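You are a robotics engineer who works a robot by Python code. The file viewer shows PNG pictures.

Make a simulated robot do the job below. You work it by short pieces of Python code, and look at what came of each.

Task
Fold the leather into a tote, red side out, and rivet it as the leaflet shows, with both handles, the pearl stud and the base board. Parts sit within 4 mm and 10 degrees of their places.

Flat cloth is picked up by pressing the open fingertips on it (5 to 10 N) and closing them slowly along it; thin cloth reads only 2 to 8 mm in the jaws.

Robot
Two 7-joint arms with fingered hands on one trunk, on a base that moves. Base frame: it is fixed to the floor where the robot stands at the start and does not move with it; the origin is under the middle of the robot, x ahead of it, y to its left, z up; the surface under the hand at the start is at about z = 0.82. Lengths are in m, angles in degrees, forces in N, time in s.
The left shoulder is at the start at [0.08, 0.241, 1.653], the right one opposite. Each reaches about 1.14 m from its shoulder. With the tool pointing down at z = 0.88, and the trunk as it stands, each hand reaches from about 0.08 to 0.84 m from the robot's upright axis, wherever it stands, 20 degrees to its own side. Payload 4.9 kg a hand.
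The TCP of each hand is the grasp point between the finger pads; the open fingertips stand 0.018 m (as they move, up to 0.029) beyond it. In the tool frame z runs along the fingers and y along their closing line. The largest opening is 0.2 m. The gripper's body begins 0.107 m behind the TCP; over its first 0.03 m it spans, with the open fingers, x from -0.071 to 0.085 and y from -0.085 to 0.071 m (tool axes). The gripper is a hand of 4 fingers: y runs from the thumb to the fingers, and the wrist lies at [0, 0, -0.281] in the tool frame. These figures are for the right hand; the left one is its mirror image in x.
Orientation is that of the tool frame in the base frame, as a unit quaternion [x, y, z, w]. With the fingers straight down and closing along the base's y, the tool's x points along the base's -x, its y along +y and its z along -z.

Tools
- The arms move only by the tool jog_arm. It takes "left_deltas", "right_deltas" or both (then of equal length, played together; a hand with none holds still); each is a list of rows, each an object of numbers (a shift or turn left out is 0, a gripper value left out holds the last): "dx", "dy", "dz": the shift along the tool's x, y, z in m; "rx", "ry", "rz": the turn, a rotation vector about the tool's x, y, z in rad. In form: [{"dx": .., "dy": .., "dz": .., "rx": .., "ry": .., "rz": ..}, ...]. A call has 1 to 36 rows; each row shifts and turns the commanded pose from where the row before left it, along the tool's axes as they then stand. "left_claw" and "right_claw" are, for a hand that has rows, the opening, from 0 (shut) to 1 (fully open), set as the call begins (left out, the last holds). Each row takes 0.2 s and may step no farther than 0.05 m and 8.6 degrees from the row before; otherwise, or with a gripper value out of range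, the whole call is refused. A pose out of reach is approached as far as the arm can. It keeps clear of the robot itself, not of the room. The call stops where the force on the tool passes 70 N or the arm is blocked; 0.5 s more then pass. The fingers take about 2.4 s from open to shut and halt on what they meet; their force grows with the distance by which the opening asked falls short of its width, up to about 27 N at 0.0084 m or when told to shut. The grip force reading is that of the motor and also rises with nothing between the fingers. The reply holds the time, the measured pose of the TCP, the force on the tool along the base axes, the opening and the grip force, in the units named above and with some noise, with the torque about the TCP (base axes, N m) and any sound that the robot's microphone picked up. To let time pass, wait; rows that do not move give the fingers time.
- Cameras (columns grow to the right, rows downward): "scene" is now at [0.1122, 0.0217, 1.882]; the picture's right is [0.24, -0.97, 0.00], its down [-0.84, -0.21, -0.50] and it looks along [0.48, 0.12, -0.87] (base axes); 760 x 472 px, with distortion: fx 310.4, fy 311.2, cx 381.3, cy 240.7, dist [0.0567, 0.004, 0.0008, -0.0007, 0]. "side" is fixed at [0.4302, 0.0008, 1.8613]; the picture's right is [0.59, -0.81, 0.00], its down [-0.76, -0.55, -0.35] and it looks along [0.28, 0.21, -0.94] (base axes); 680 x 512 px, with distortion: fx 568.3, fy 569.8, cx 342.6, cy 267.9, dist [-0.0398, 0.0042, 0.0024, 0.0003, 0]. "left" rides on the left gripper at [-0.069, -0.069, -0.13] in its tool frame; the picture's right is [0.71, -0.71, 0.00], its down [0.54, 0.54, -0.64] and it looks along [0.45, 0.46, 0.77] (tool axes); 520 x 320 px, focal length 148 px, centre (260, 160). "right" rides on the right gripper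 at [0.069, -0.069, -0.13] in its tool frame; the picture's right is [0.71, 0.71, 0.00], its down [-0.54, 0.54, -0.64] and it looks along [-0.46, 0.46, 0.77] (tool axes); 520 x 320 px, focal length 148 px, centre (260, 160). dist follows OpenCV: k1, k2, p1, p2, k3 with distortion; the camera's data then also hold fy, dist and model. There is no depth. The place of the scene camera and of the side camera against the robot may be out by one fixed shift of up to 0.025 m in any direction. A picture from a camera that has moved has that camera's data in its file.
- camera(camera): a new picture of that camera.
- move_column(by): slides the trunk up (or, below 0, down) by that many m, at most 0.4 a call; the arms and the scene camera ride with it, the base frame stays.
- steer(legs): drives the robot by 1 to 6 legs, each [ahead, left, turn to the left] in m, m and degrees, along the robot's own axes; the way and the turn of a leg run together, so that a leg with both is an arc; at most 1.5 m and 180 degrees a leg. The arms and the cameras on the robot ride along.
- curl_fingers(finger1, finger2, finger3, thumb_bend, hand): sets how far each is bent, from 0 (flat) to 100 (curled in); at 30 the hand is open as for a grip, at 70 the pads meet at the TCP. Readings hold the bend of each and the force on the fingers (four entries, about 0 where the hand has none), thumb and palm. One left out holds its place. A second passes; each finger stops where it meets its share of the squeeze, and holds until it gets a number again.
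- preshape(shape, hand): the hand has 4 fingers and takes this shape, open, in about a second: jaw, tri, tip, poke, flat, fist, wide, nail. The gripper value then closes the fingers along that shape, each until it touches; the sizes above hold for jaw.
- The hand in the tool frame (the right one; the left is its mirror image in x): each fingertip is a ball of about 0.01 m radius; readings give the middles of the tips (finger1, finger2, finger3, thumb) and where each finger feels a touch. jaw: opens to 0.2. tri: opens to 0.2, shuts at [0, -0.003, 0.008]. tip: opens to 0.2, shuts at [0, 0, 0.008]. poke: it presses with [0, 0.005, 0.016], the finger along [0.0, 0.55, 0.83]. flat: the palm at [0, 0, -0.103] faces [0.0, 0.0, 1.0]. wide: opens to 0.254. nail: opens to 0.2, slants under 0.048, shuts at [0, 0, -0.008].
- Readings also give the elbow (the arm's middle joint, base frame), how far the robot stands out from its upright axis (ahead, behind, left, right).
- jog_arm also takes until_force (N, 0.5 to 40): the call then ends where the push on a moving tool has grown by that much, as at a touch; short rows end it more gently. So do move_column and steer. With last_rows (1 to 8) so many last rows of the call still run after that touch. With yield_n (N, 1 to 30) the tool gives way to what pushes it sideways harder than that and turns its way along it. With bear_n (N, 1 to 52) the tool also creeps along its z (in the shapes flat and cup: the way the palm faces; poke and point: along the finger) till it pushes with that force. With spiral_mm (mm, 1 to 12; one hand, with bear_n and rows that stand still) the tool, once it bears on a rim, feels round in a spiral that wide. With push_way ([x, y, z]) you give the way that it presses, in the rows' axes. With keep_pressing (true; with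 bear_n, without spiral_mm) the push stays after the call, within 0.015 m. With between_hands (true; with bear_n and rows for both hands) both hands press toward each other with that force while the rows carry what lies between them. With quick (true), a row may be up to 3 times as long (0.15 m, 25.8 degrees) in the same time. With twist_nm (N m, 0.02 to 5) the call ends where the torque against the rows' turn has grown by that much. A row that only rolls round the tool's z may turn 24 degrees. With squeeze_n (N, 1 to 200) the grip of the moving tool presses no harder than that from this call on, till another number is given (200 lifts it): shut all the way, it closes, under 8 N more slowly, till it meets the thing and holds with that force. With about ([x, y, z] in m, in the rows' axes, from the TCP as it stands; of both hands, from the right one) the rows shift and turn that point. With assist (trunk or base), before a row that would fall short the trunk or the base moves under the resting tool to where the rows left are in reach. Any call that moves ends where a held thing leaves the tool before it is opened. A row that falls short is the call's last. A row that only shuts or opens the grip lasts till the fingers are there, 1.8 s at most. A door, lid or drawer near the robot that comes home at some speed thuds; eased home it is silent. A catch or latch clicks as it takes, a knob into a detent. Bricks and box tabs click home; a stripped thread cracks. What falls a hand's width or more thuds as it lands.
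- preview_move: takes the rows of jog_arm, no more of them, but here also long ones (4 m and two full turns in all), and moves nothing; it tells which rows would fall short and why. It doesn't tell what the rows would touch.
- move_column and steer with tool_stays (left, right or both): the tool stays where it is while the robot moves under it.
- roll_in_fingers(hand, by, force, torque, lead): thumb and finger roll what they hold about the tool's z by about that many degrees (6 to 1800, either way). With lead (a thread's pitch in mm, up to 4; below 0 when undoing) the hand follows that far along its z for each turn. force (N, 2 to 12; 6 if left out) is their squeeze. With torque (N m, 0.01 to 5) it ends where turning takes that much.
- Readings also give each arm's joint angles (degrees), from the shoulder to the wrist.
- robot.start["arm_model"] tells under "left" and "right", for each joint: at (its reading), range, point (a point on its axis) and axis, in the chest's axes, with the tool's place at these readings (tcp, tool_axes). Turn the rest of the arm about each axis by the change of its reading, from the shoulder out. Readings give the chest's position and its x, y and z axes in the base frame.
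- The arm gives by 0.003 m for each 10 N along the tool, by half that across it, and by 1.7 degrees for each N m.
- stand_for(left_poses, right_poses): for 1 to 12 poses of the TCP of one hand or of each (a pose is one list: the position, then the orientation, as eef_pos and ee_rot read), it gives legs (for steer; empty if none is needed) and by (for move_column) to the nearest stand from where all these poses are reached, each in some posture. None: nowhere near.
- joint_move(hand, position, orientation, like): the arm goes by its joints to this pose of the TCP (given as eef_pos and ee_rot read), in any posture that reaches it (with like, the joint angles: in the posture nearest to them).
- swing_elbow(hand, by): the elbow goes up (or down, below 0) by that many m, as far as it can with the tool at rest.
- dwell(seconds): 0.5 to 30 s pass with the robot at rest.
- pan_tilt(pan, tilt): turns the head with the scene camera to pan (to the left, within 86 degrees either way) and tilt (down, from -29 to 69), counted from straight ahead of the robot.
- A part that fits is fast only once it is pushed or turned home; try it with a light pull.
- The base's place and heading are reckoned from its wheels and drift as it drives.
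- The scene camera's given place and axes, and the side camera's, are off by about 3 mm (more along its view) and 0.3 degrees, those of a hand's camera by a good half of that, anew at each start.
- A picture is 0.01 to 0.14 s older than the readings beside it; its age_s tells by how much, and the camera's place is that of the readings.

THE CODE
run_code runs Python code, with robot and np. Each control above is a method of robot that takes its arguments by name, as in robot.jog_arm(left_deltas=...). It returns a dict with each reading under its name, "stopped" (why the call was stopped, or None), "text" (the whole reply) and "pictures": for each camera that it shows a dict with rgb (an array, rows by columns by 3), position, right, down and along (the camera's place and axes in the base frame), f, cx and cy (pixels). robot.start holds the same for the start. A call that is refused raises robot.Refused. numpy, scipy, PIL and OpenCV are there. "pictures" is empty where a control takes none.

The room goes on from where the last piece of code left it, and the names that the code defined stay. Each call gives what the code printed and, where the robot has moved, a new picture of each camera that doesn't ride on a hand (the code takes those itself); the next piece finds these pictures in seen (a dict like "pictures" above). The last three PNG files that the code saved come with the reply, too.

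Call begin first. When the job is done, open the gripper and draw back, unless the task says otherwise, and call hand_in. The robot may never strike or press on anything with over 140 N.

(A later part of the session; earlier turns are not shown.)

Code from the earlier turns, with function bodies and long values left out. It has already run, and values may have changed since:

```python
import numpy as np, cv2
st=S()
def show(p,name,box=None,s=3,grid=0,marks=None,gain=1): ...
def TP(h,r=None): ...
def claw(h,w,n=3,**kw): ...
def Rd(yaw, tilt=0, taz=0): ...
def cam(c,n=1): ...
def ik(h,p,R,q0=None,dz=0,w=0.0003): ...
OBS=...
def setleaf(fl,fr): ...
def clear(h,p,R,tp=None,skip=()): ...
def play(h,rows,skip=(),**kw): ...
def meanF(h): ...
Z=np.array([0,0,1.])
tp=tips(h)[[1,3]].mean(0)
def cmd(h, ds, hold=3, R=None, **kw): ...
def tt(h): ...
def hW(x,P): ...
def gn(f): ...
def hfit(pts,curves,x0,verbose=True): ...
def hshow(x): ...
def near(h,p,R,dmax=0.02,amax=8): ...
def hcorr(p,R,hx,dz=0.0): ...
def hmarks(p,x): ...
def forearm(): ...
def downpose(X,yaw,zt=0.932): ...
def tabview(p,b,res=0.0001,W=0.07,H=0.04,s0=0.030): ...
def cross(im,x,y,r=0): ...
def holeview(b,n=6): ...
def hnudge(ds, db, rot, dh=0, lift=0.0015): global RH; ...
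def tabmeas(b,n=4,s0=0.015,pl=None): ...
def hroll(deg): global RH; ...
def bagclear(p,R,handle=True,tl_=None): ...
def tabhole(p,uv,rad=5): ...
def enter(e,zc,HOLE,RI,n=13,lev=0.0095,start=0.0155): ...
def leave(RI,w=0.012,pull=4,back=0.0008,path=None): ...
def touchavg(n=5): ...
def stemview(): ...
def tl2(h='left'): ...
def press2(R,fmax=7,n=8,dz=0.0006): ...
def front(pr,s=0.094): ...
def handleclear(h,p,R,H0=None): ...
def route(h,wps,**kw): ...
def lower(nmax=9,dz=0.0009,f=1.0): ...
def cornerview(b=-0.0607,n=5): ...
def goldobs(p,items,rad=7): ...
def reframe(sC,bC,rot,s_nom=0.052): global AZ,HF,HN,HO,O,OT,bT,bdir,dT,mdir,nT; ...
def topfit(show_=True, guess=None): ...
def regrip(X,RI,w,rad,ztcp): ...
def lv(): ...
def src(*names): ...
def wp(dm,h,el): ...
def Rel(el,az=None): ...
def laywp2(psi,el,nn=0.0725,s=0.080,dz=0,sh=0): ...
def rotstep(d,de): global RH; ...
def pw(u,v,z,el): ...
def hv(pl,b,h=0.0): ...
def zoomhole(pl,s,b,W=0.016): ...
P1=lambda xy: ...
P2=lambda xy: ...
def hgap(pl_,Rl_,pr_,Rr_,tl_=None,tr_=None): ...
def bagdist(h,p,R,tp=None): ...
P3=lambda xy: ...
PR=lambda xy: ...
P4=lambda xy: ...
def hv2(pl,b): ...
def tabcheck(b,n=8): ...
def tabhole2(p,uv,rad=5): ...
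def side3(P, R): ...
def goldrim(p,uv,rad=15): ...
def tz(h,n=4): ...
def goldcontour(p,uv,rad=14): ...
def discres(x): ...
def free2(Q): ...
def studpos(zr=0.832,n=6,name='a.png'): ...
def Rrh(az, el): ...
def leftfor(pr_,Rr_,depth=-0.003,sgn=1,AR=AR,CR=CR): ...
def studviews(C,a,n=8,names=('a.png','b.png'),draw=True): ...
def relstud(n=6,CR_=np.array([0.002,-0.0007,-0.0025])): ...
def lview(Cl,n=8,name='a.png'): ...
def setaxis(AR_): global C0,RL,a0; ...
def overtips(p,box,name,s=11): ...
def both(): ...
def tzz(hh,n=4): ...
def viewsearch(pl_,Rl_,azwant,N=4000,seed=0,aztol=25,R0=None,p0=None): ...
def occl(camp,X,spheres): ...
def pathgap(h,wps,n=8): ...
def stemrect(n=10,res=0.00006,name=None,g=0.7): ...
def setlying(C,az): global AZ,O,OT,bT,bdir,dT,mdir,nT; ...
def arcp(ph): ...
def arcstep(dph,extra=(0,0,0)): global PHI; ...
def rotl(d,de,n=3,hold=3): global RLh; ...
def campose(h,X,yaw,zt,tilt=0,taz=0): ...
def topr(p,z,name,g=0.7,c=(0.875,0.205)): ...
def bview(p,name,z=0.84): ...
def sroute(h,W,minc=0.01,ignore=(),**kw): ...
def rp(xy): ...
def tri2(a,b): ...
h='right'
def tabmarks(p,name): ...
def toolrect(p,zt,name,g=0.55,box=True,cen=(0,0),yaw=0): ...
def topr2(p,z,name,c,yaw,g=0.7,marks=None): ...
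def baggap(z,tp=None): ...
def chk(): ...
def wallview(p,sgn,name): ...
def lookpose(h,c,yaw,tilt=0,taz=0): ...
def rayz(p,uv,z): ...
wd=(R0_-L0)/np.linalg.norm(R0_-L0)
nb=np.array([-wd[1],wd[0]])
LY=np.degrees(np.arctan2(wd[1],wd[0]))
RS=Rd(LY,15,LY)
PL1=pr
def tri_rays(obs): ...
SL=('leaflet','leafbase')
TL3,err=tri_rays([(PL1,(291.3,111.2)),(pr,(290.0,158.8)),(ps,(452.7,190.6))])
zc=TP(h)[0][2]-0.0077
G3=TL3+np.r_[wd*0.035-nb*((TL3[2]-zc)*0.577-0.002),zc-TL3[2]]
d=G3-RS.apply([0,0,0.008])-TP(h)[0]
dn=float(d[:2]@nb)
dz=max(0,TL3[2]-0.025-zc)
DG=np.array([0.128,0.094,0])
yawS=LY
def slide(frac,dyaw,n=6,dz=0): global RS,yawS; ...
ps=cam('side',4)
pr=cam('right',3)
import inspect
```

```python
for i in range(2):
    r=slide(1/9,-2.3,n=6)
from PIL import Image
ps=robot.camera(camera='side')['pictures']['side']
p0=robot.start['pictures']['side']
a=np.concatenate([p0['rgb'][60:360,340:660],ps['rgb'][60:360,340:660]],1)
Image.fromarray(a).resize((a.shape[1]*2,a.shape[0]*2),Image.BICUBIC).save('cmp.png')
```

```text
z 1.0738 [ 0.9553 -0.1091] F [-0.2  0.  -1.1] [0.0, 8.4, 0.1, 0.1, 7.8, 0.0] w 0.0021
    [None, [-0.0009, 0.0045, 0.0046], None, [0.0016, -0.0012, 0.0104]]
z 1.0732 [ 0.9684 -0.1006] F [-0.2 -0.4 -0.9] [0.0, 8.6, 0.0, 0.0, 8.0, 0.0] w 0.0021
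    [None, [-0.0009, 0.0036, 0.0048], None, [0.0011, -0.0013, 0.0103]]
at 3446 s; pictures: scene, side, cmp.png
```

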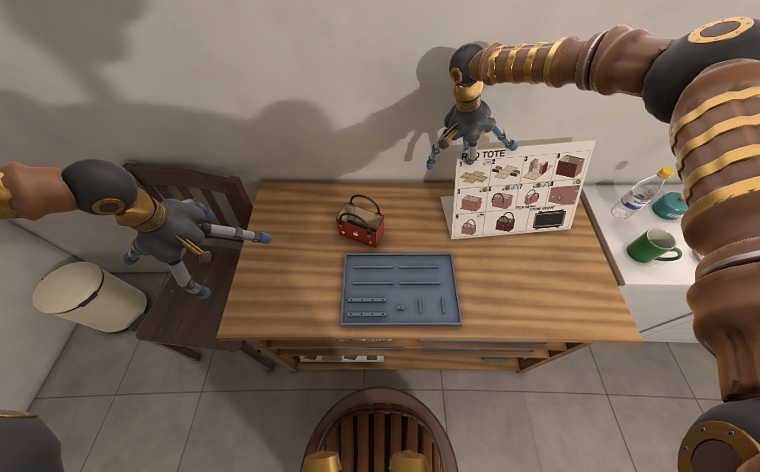

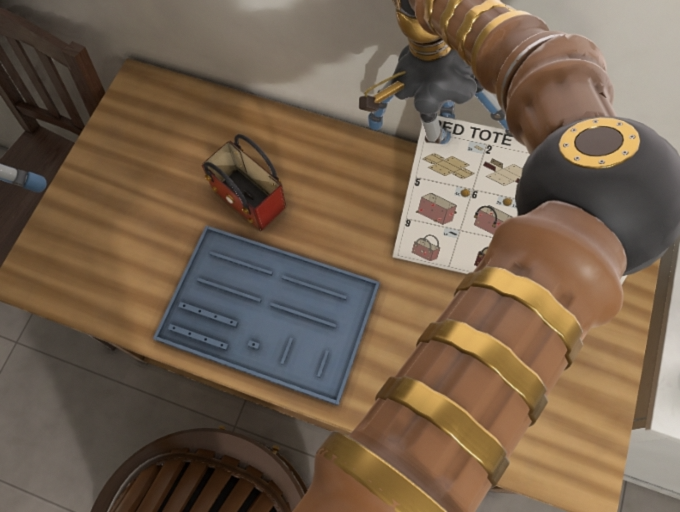

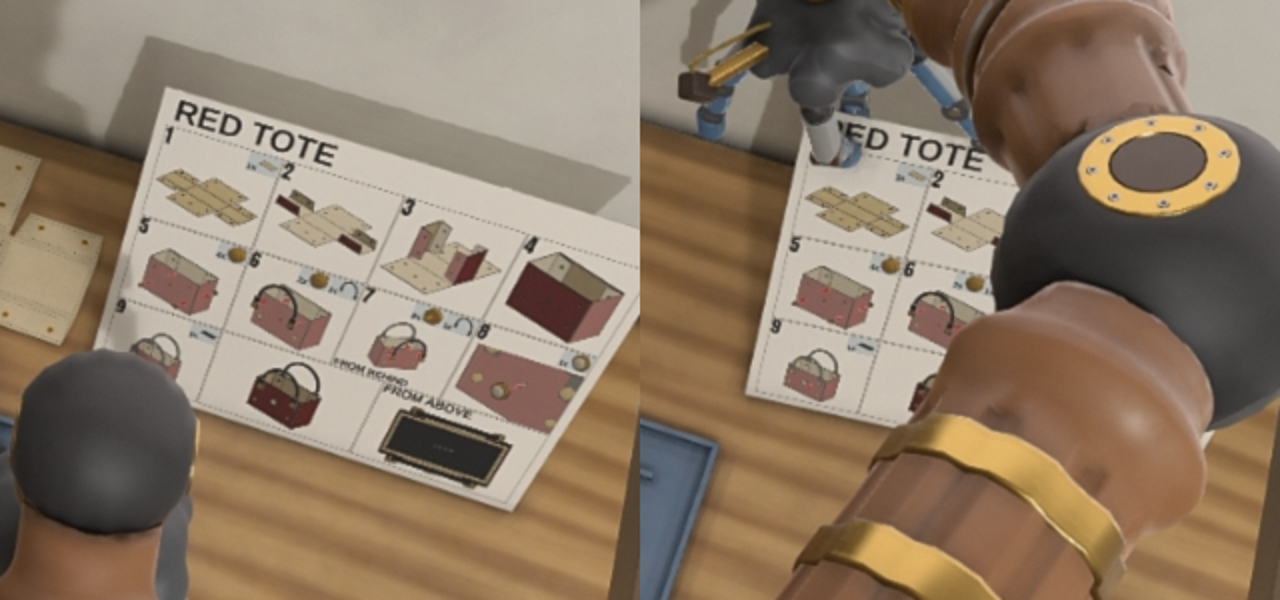

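```python
r=slide(1/9,-2.3,n=6)
ps=robot.camera(camera='side')['pictures']['side']
a=np.concatenate([p0['rgb'][60:360,340:660],ps['rgb'][60:360,340:660]],1)
Image.fromarray(a).resize((a.shape[1]*2,a.shape[0]*2),Image.BICUBIC).save('cmp.png')
pc=robot.camera(camera='scene')['pictures']['scene']
b=pc['rgb'][110:270,410:620]
Image.fromarray(b).resize((b.shape[1]*5,b.shape[0]*5),Image.BICUBIC).save('sc.png')
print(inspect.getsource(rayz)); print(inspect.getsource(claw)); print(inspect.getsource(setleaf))
```

```text
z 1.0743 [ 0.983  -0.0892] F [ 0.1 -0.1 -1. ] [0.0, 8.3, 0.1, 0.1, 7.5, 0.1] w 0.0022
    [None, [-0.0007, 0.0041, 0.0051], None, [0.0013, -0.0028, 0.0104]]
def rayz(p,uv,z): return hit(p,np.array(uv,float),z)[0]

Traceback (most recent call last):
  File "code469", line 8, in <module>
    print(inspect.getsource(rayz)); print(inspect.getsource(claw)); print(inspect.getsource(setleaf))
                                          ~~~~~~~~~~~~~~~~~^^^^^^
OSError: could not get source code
at 3448 s; pictures: scene, side, cmp.png, sc.png
```

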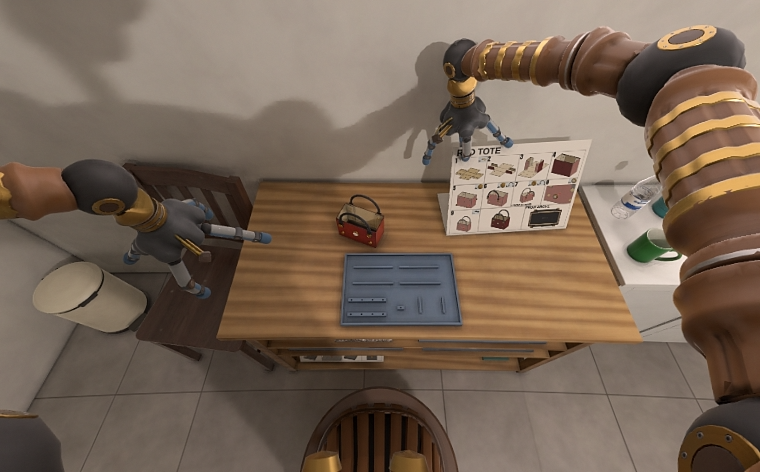

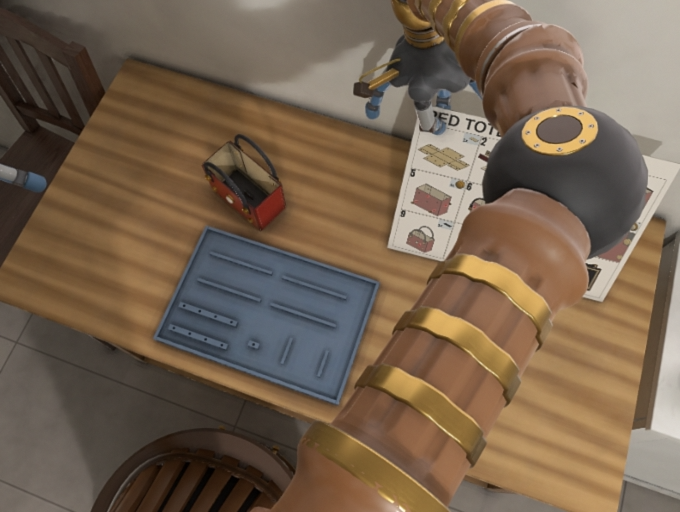

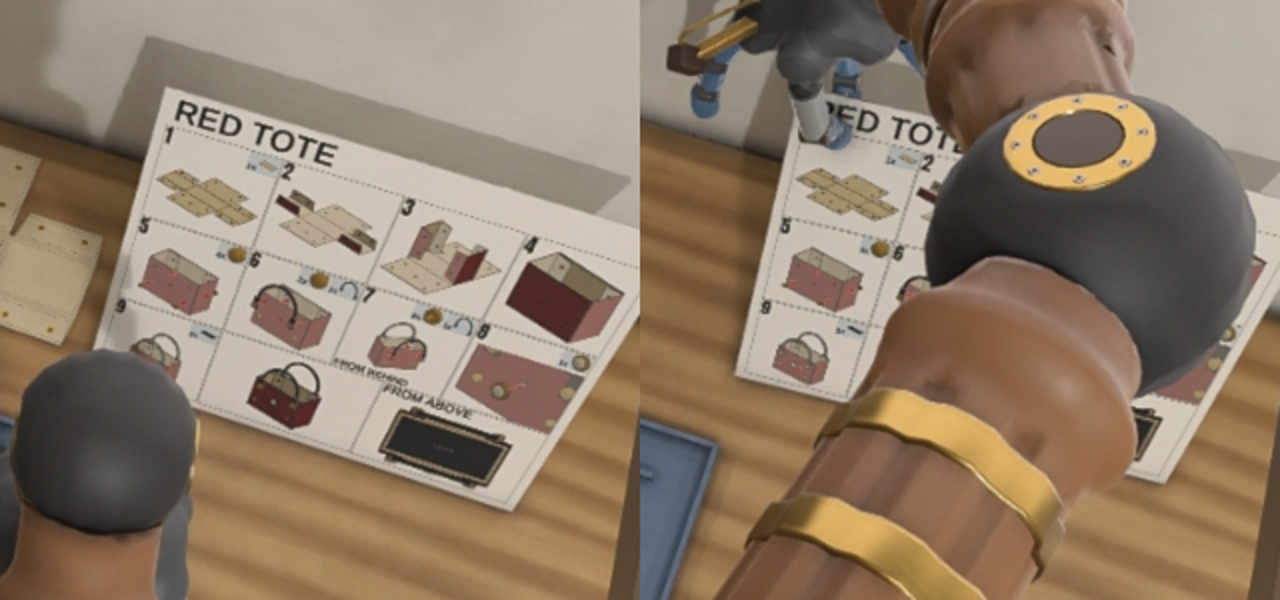

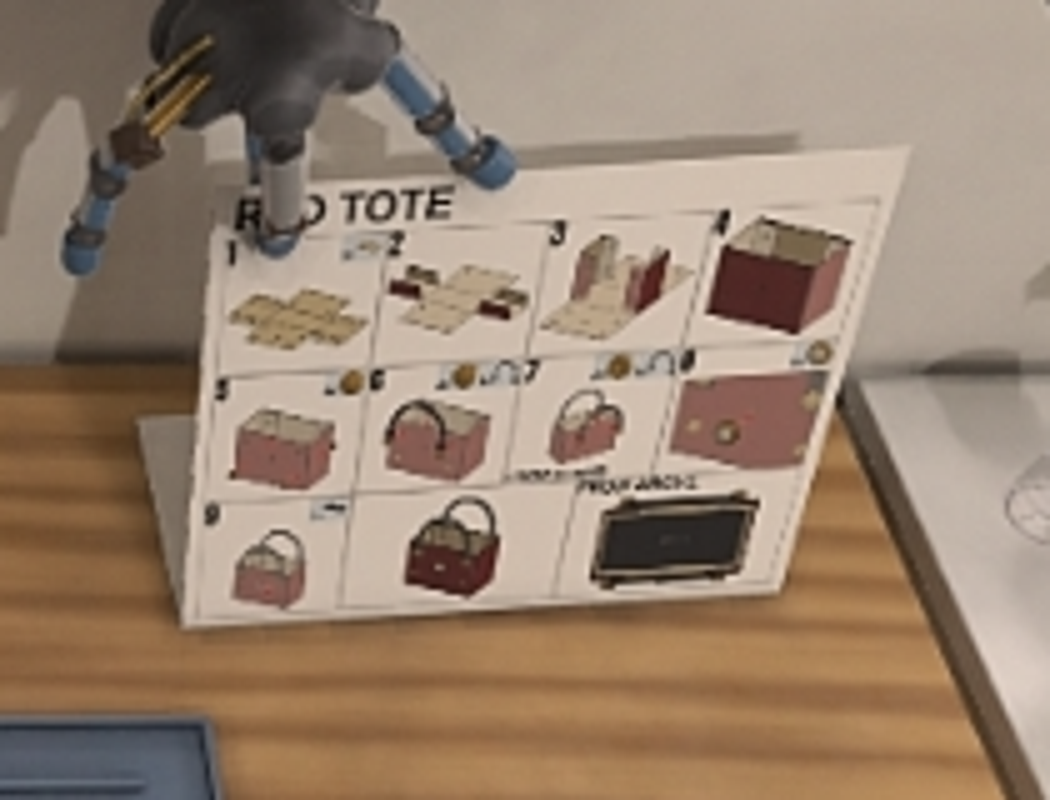

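```python
fl=rayz(ps,(388,248),0.822); fr=rayz(ps,(603,301.5),0.822)
gl=rayz(ps,(383.5,245.5),0.822); gr=rayz(ps,(596,315),0.822)
print(fl,fr,gl,gr)
a1=np.degrees(np.arctan2(*(fr-fl)[[1,0]])); a0=np.degrees(np.arctan2(*(gr-gl)[[1,0]]))
print(a1,a0,(fl+fr)/2-(gl+gr)/2)
print(TP('right'),yawS,DG)
from scipy.spatial.transform import Rotation as Rot_
Rz_=Rot_.from_euler('z',a0-a1,degrees=True)
tp=np.array(TP('right'),float)
newtp=(gl+gr)/2+Rz_.apply(tp-(fl+fr)/2)
print(newtp,newtp-tp)
```

```text
[0.8298 0.1825 0.822 ] [ 0.9844 -0.2144  0.822 ] [0.8289 0.1927 0.822 ] [ 0.9522 -0.2158  0.822 ]
-68.71648285921454 -73.20876441720351 [ 0.0165 -0.0044  0.    ]
(array([ 0.983 , -0.0892,  1.0743]), Rotation.from_matrix(array([[-0.0135,  0.9999, -0.0023],
                            [ 0.9662,  0.0124, -0.2574],
                            [-0.2573, -0.0057, -0.9663]]))) -89.55602167390151 [0.128 0.094 0.   ]
Traceback (most recent call last):
  File "code470", line 9, in <module>
    tp=np.array(TP('right'),float)
ValueError: setting an array element with a sequence. The requested array has an inhomogeneous shape after 1 dimensions. The detected shape was (2,) + inhomogeneous part.
at 3448 s; pictures: none, as the robot has not moved
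```

```python
Tb=Rot_.from_euler('z',-16.8,degrees=True)
flt,frt,glt,grt=[Tb.apply(x) for x in (fl,fr,gl,gr)]
tp=TP('right')[0]
newtp=(glt+grt)/2+Rz_.apply(tp-(flt+frt)/2)
print(flt,frt,glt,grt); print(newtp,newtp-tp)
print(st.r.get('right_fingertips') or [k for k in st.r.keys()])
```

```text
[ 0.8471 -0.0651  0.822 ] [ 0.8804 -0.4897  0.822 ] [ 0.8492 -0.0551  0.822 ] [ 0.8491 -0.4818  0.822 ]
[ 0.9828 -0.0901  1.0743] [-0.0002 -0.0009  0.    ]
[[0.1156, 0.0, 0.0058], [0.0006, 0.01, 0.0083], [-0.1235, -0.0003, 0.0031], [-0.0001, -0.0086, 0.0064]]
at 3448 s; pictures: none, as the robot has not moved
```

```python
r=slide(0,-2.25,n=6)
r=slide(0,-2.25,n=6)
ps=robot.camera(camera='side')['pictures']['side']
a=np.concatenate([p0['rgb'][60:360,340:660],ps['rgb'][60:360,340:660]],1)
Image.fromarray(a).resize((a.shape[1]*2,a.shape[0]*2),Image.BICUBIC).save('cmp.png')
```

```text
z 1.0728 [ 0.9831 -0.09  ] F [ 0.3  0.2 -0.7] [0.1, 8.7, 0.1, 0.1, 8.1, 0.0] w 0.0026
    [None, [-0.0012, 0.0045, 0.0046], None, [0.0022, -0.003, 0.0104]]
z 1.0742 [ 0.9829 -0.0901] F [ 0.6  0.2 -0.1] [0.0, 8.6, 0.0, 0.0, 8.1, 0.0] w 0.0029
    [None, [-0.0017, 0.0035, 0.0048], None, [0.0017, -0.0029, 0.0096]]
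at 3452 s; pictures: scene, side, cmp.png
```

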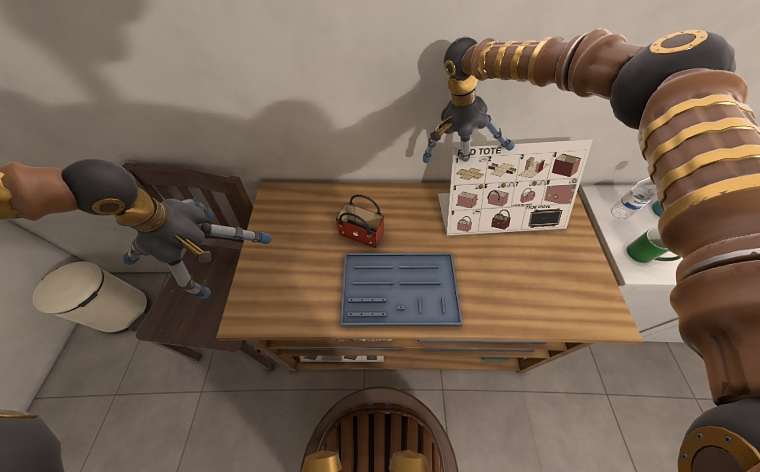

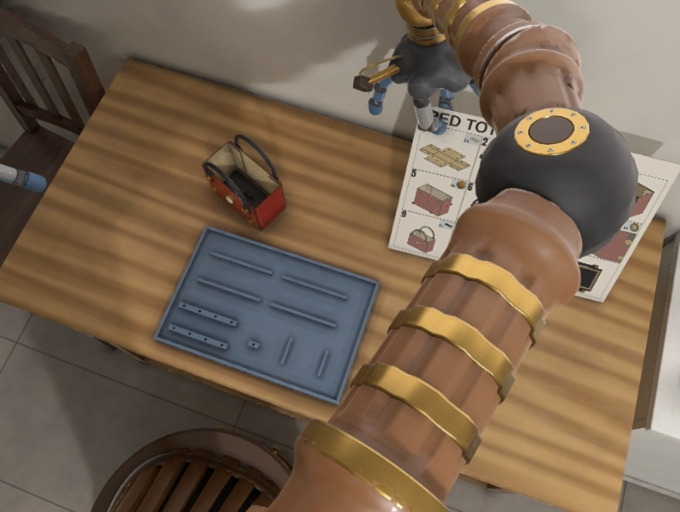

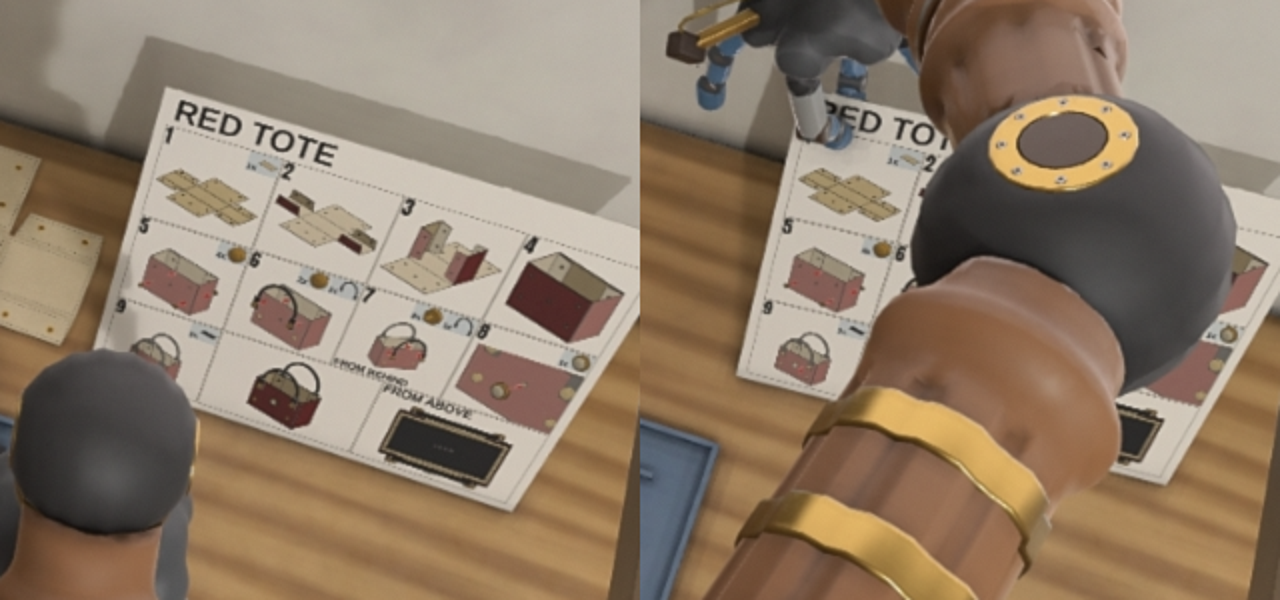

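```python
r=slide(0,4.5,n=10)
r=claw('right',0.05,n=5,squeeze_n=200,skip=SL)
tl2('right'); print(st.r.get('right_touch'), st.r.get('right_fingertips'))
pr=robot.camera(camera='right')['pictures']['right']
Image.fromarray(pr['rgb']).resize((1040,640),Image.BICUBIC).save('r.png')
```

```text
z 1.0744 [ 0.9824 -0.0903] F [ 0.8 -0.5 -0.1] [0.1, 8.4, 0.1, 0.1, 7.8, 0.1] w 0.001
    [None, [-0.0024, 0.0053, 0.0053], None, [0.0009, -0.0016, 0.0103]]
z 1.0745 [ 0.9827 -0.09  ] F [ 0.1 -0.1  0.2] [0.1, 0.1, 0.1, 0.0, 0.0, 0.0] w 0.0487
None [[0.1458, 0.0, -0.0141], [-0.0004, 0.0352, 0.0085], [-0.1401, 0.0, -0.0081], [-0.0001, -0.0348, 0.0073]]
at 3457 s; pictures: scene, side, r.png
```

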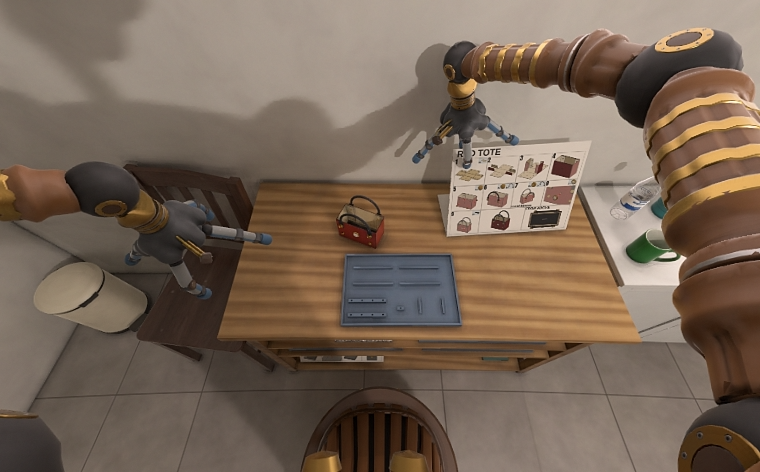

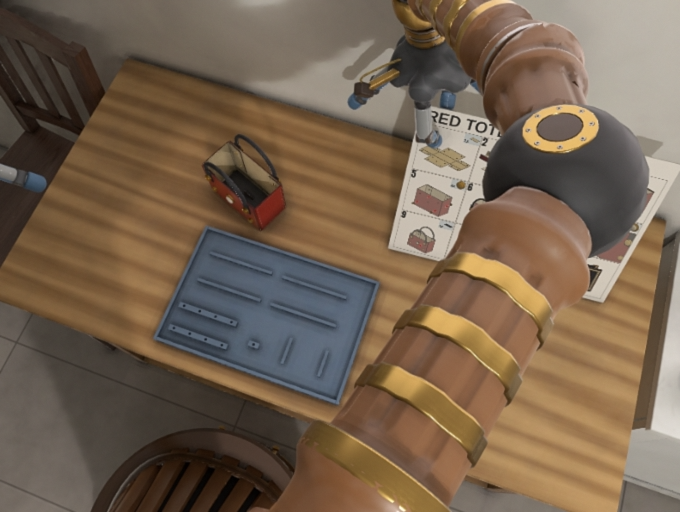

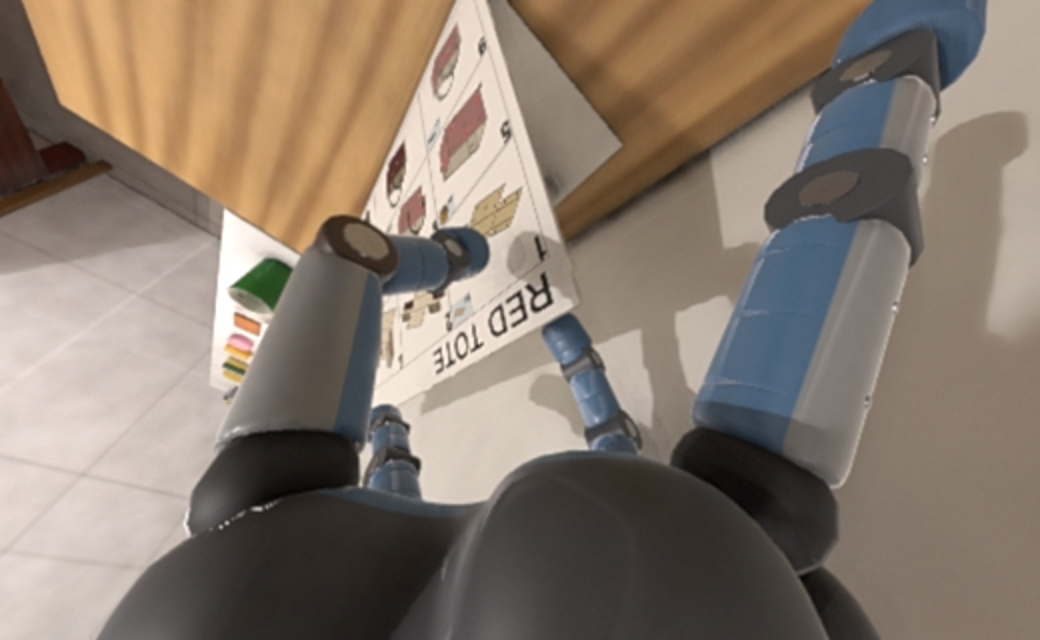

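```python
DG_old=DG.copy()
DG=np.array([0.003,0,0.])
r=slide(1,0,n=6,dz=0.03)
DG=np.array([0,0,0.])
r=slide(1,0,n=6,dz=0.06)
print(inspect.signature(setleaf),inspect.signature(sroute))
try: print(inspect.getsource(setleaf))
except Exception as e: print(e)
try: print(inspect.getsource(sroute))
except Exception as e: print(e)
print(OBS.keys())
```

```text
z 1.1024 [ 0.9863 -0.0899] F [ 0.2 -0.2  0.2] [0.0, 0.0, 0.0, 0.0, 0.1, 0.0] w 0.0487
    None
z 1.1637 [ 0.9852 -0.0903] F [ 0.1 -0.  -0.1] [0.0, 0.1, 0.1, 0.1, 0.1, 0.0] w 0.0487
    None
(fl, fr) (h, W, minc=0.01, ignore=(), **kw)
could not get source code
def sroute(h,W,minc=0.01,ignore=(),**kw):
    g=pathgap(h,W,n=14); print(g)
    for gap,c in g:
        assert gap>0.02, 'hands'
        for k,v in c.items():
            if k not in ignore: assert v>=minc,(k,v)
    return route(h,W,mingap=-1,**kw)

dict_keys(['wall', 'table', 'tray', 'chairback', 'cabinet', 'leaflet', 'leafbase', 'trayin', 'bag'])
at 3461 s; pictures: scene, side
```

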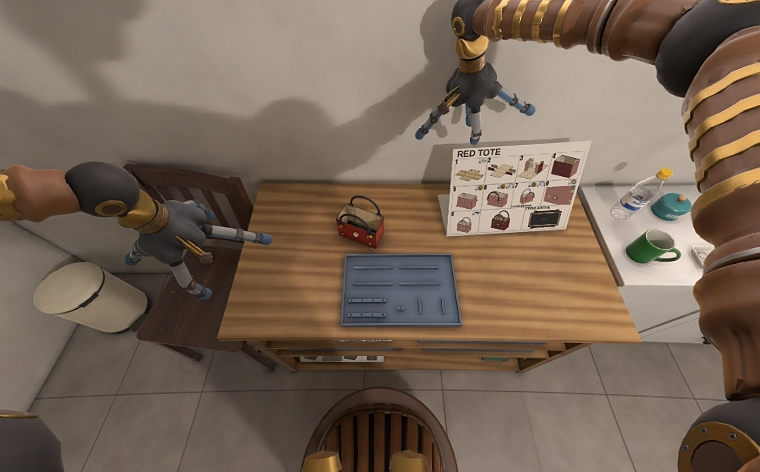

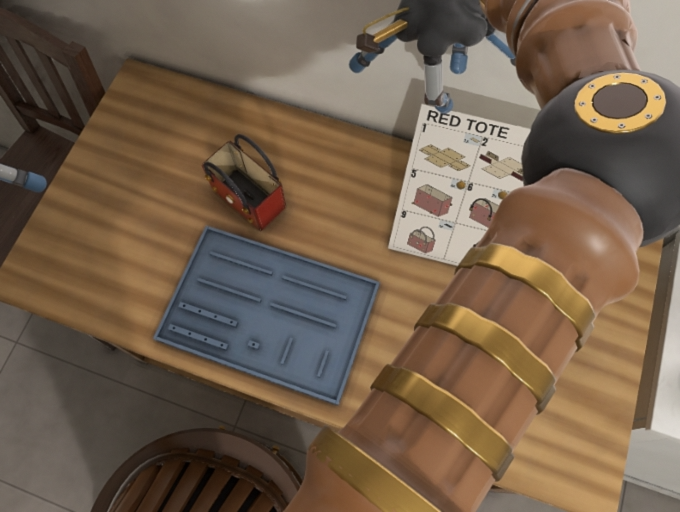

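```python
try:
    setleaf(flt[:2],frt[:2])
except Exception as e:
    print('2d failed',e); setleaf(flt,frt)
DG=np.array([-0.12,0,0.])
r=slide(1,0,n=8,dz=0.02)
DG=np.array([-0.2,-0.03,0.])
r=slide(1,0,n=10,dz=0.01)
print(r.get('stopped') if isinstance(r,dict) else r)
```

```text
z 1.1834 [ 0.8649 -0.0904] F [-0.3  0.5  0.1] [0.0, 0.0, 0.0, 0.0, 0.1, 0.1] w 0.0491
    None
z 1.1926 [ 0.6651 -0.1188] F [-0.1  0.2 -0. ] [0.1, 0.0, 0.1, 0.1, 0.1, 0.0] w 0.0491
    None
None
at 3467 s; pictures: scene, side
```

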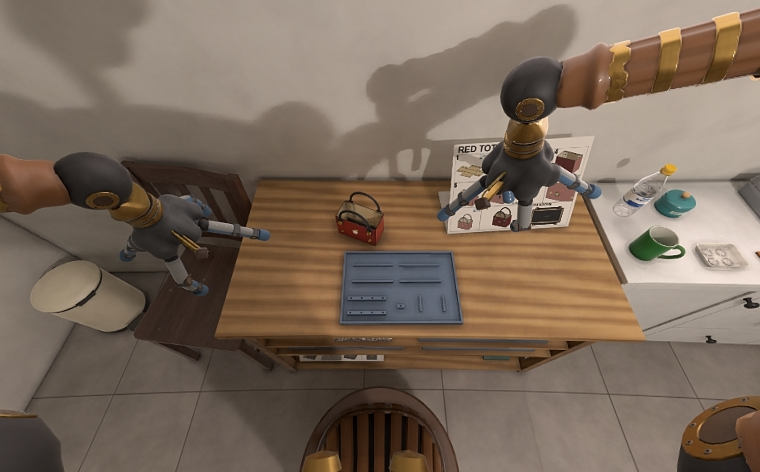

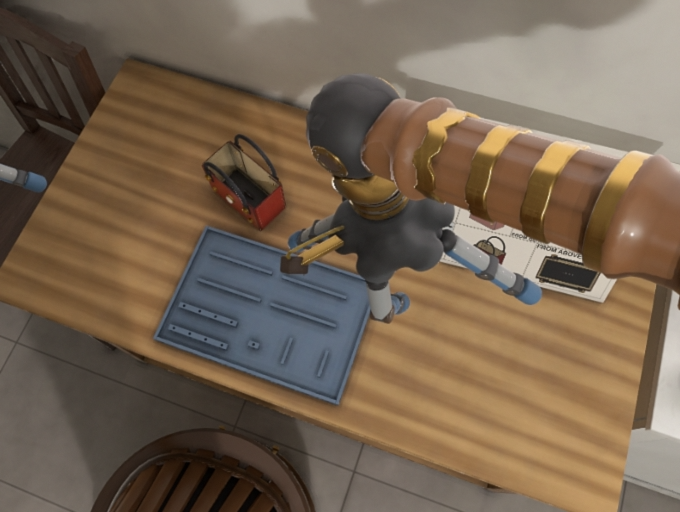

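```python
DG=np.array([-0.10,-0.16,0.])
r=slide(1,0,n=10,dz=0.0)
r=robot.jog_arm(left_deltas=[dict(dx=0)]*10,right_deltas=[dict(dx=0)]*10,left_claw=1.0,right_claw=1.0)
print(r['text'][:1500])
ps=robot.camera(camera='side')['pictures']['side']
a=np.concatenate([p0['rgb'],ps['rgb']],1)
Image.fromarray(a).save('cmp.png')
pc=robot.camera(camera='scene')['pictures']['scene']
b=pc['rgb'][180:255,320:400]; b=np.array(Image.fromarray(b).resize((640,600),Image.BICUBIC))
c=ps['rgb'][120:240,185:305]; c=np.array(Image.fromarray(c).resize((600,600),Image.BICUBIC))
Image.fromarray(np.concatenate([b,c],1)).save('bag.png')
Image.fromarray(robot.start['pictures']['scene']['rgb']).save('s0.png')
```

```text
z 1.1917 [ 0.5671 -0.283 ] F [-0.4 -0.3  0.2] [0.1, 0.0, 0.0, 0.0, 0.0, 0.1] w 0.0491
    None
t: 3473.9
left_eef_pos: [0.4286, 0.7365, 1.0977]
left_ee_rot: [0.525, 0.847, 0.064, 0.059]
left_ft_force: [-1.1, -0.4, -0.5]
left_mean force: [-0.02, 0.15, 0.08]
left_ft_torque: [0.01, 0.0, 0.02]
left_gripper_width: 0.1983
left_gripper_force: 0.1
left_shape: tip
left_bend: [0.0, 30.0, 0.0, 30.0]
left_finger forces: [0.0, 0.0, 0.0, 0.0, 0.1, 0.0]
left_fingertips: [[-0.1454, -0.0001, -0.0133], [-0.0002, 0.1102, 0.0077], [0.1459, 0.0005, -0.0128], [0.0003, -0.1096, 0.0084]]
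left_joint angles: [80.7, 100.3, -118.0, 132.6, 68.9, -56.4, 66.3]
left_elbow: [0.0568, 0.896, 1.5738]
right_eef_pos: [0.6248, -0.1071, 1.1917]
right_ee_rot: [0.589, 0.798, -0.077, 0.104]
right_ft_force: [-0.8, -0.9, 0.4]
right_mean force: [0.01, 0.07, -0.04]
right_ft_torque: [-0.03, -0.01, -0.02]
right_gripper_width: 0.1999
right_gripper_force: 0.0
right_shape: tip
right_bend: [0.0, 30.0, 0.0, 30.0]
right_finger forces: [0.0, 0.0, 0.0, 0.1, 0.0, 0.0]
right_fingertips: [[0.1458, 0.0, -0.0141], [0.0003, 0.1098, 0.008], [-0.1458, -0.0002, -0.0123], [0.0002, -0.1104, 0.0077]]
right_joint angles: [81.9, 108.0, -107.6, 139.0, 80.3, -77.4, 57.3]
right_elbow: [0.4392, -0.3804, 1.6395]
left joints allow a turn about the tool's z of: [140.0, -140.0]
right joints allow a turn about the tool's z of: [120.0, -230.0]
trunk travel left (down, up): [-0.532, 0.308]
robot x, y, heading: [0.0741, 0.1991, 16.8]
stands out: [0.616, 0.3, 0.761, 0.751]
chest position: [0.0801, 0.1986, 1.5127]
chest axes: [[0.9556, 0.2947, -0.0028]
at 3474 s; pictures: scene, side, cmp.png, bag.png, s0.png
```

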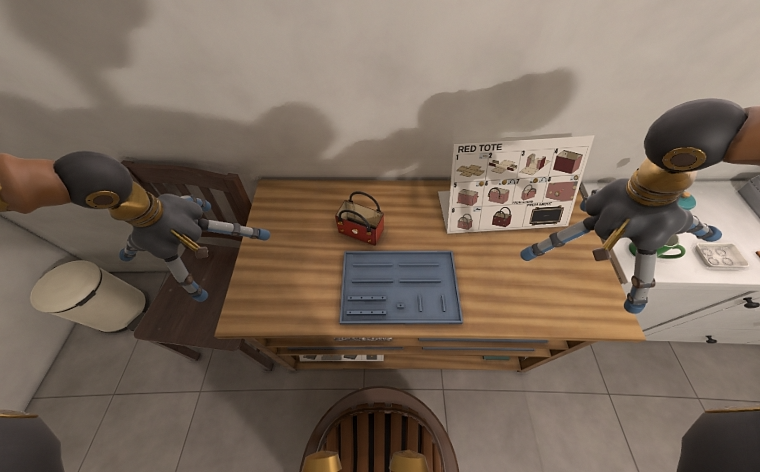

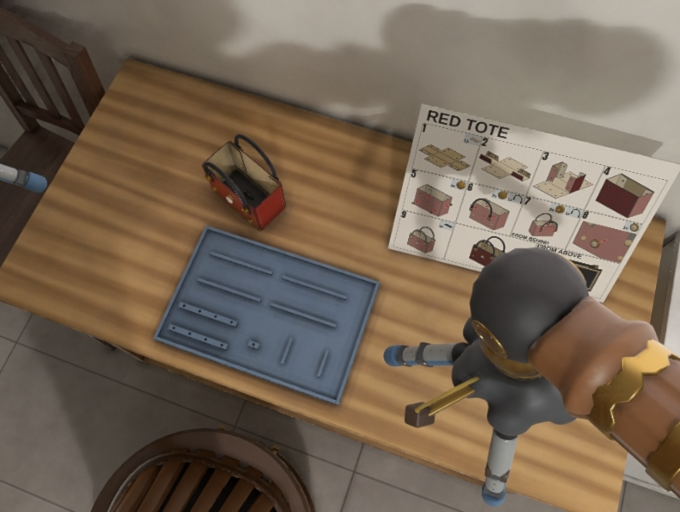

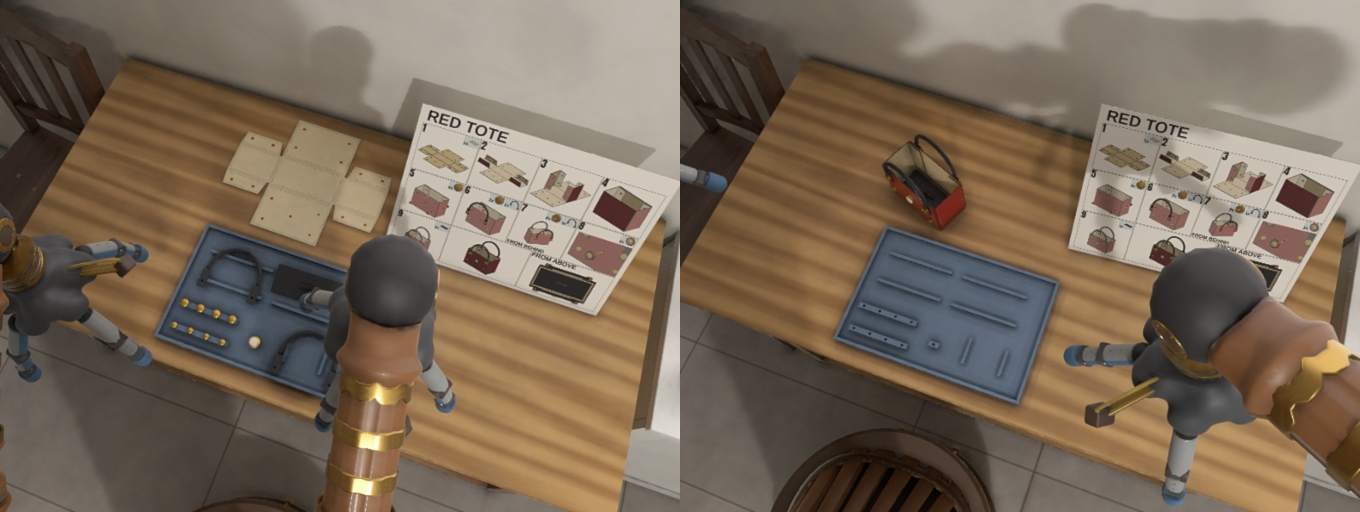

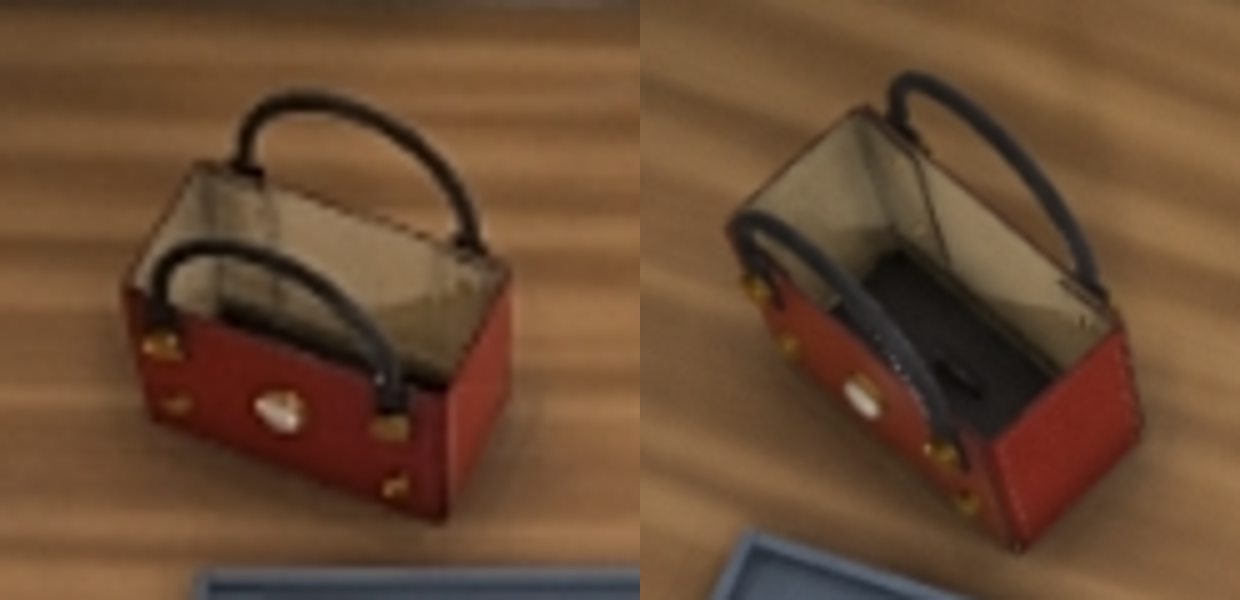

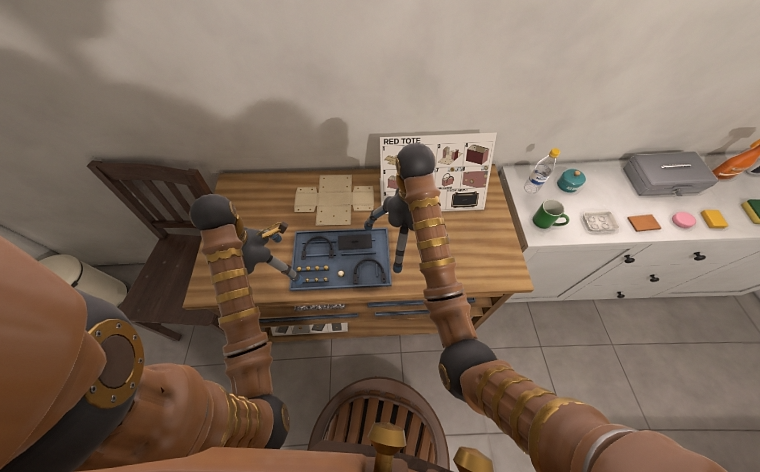

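Request:
hand_in()

```text
Handed in.
```

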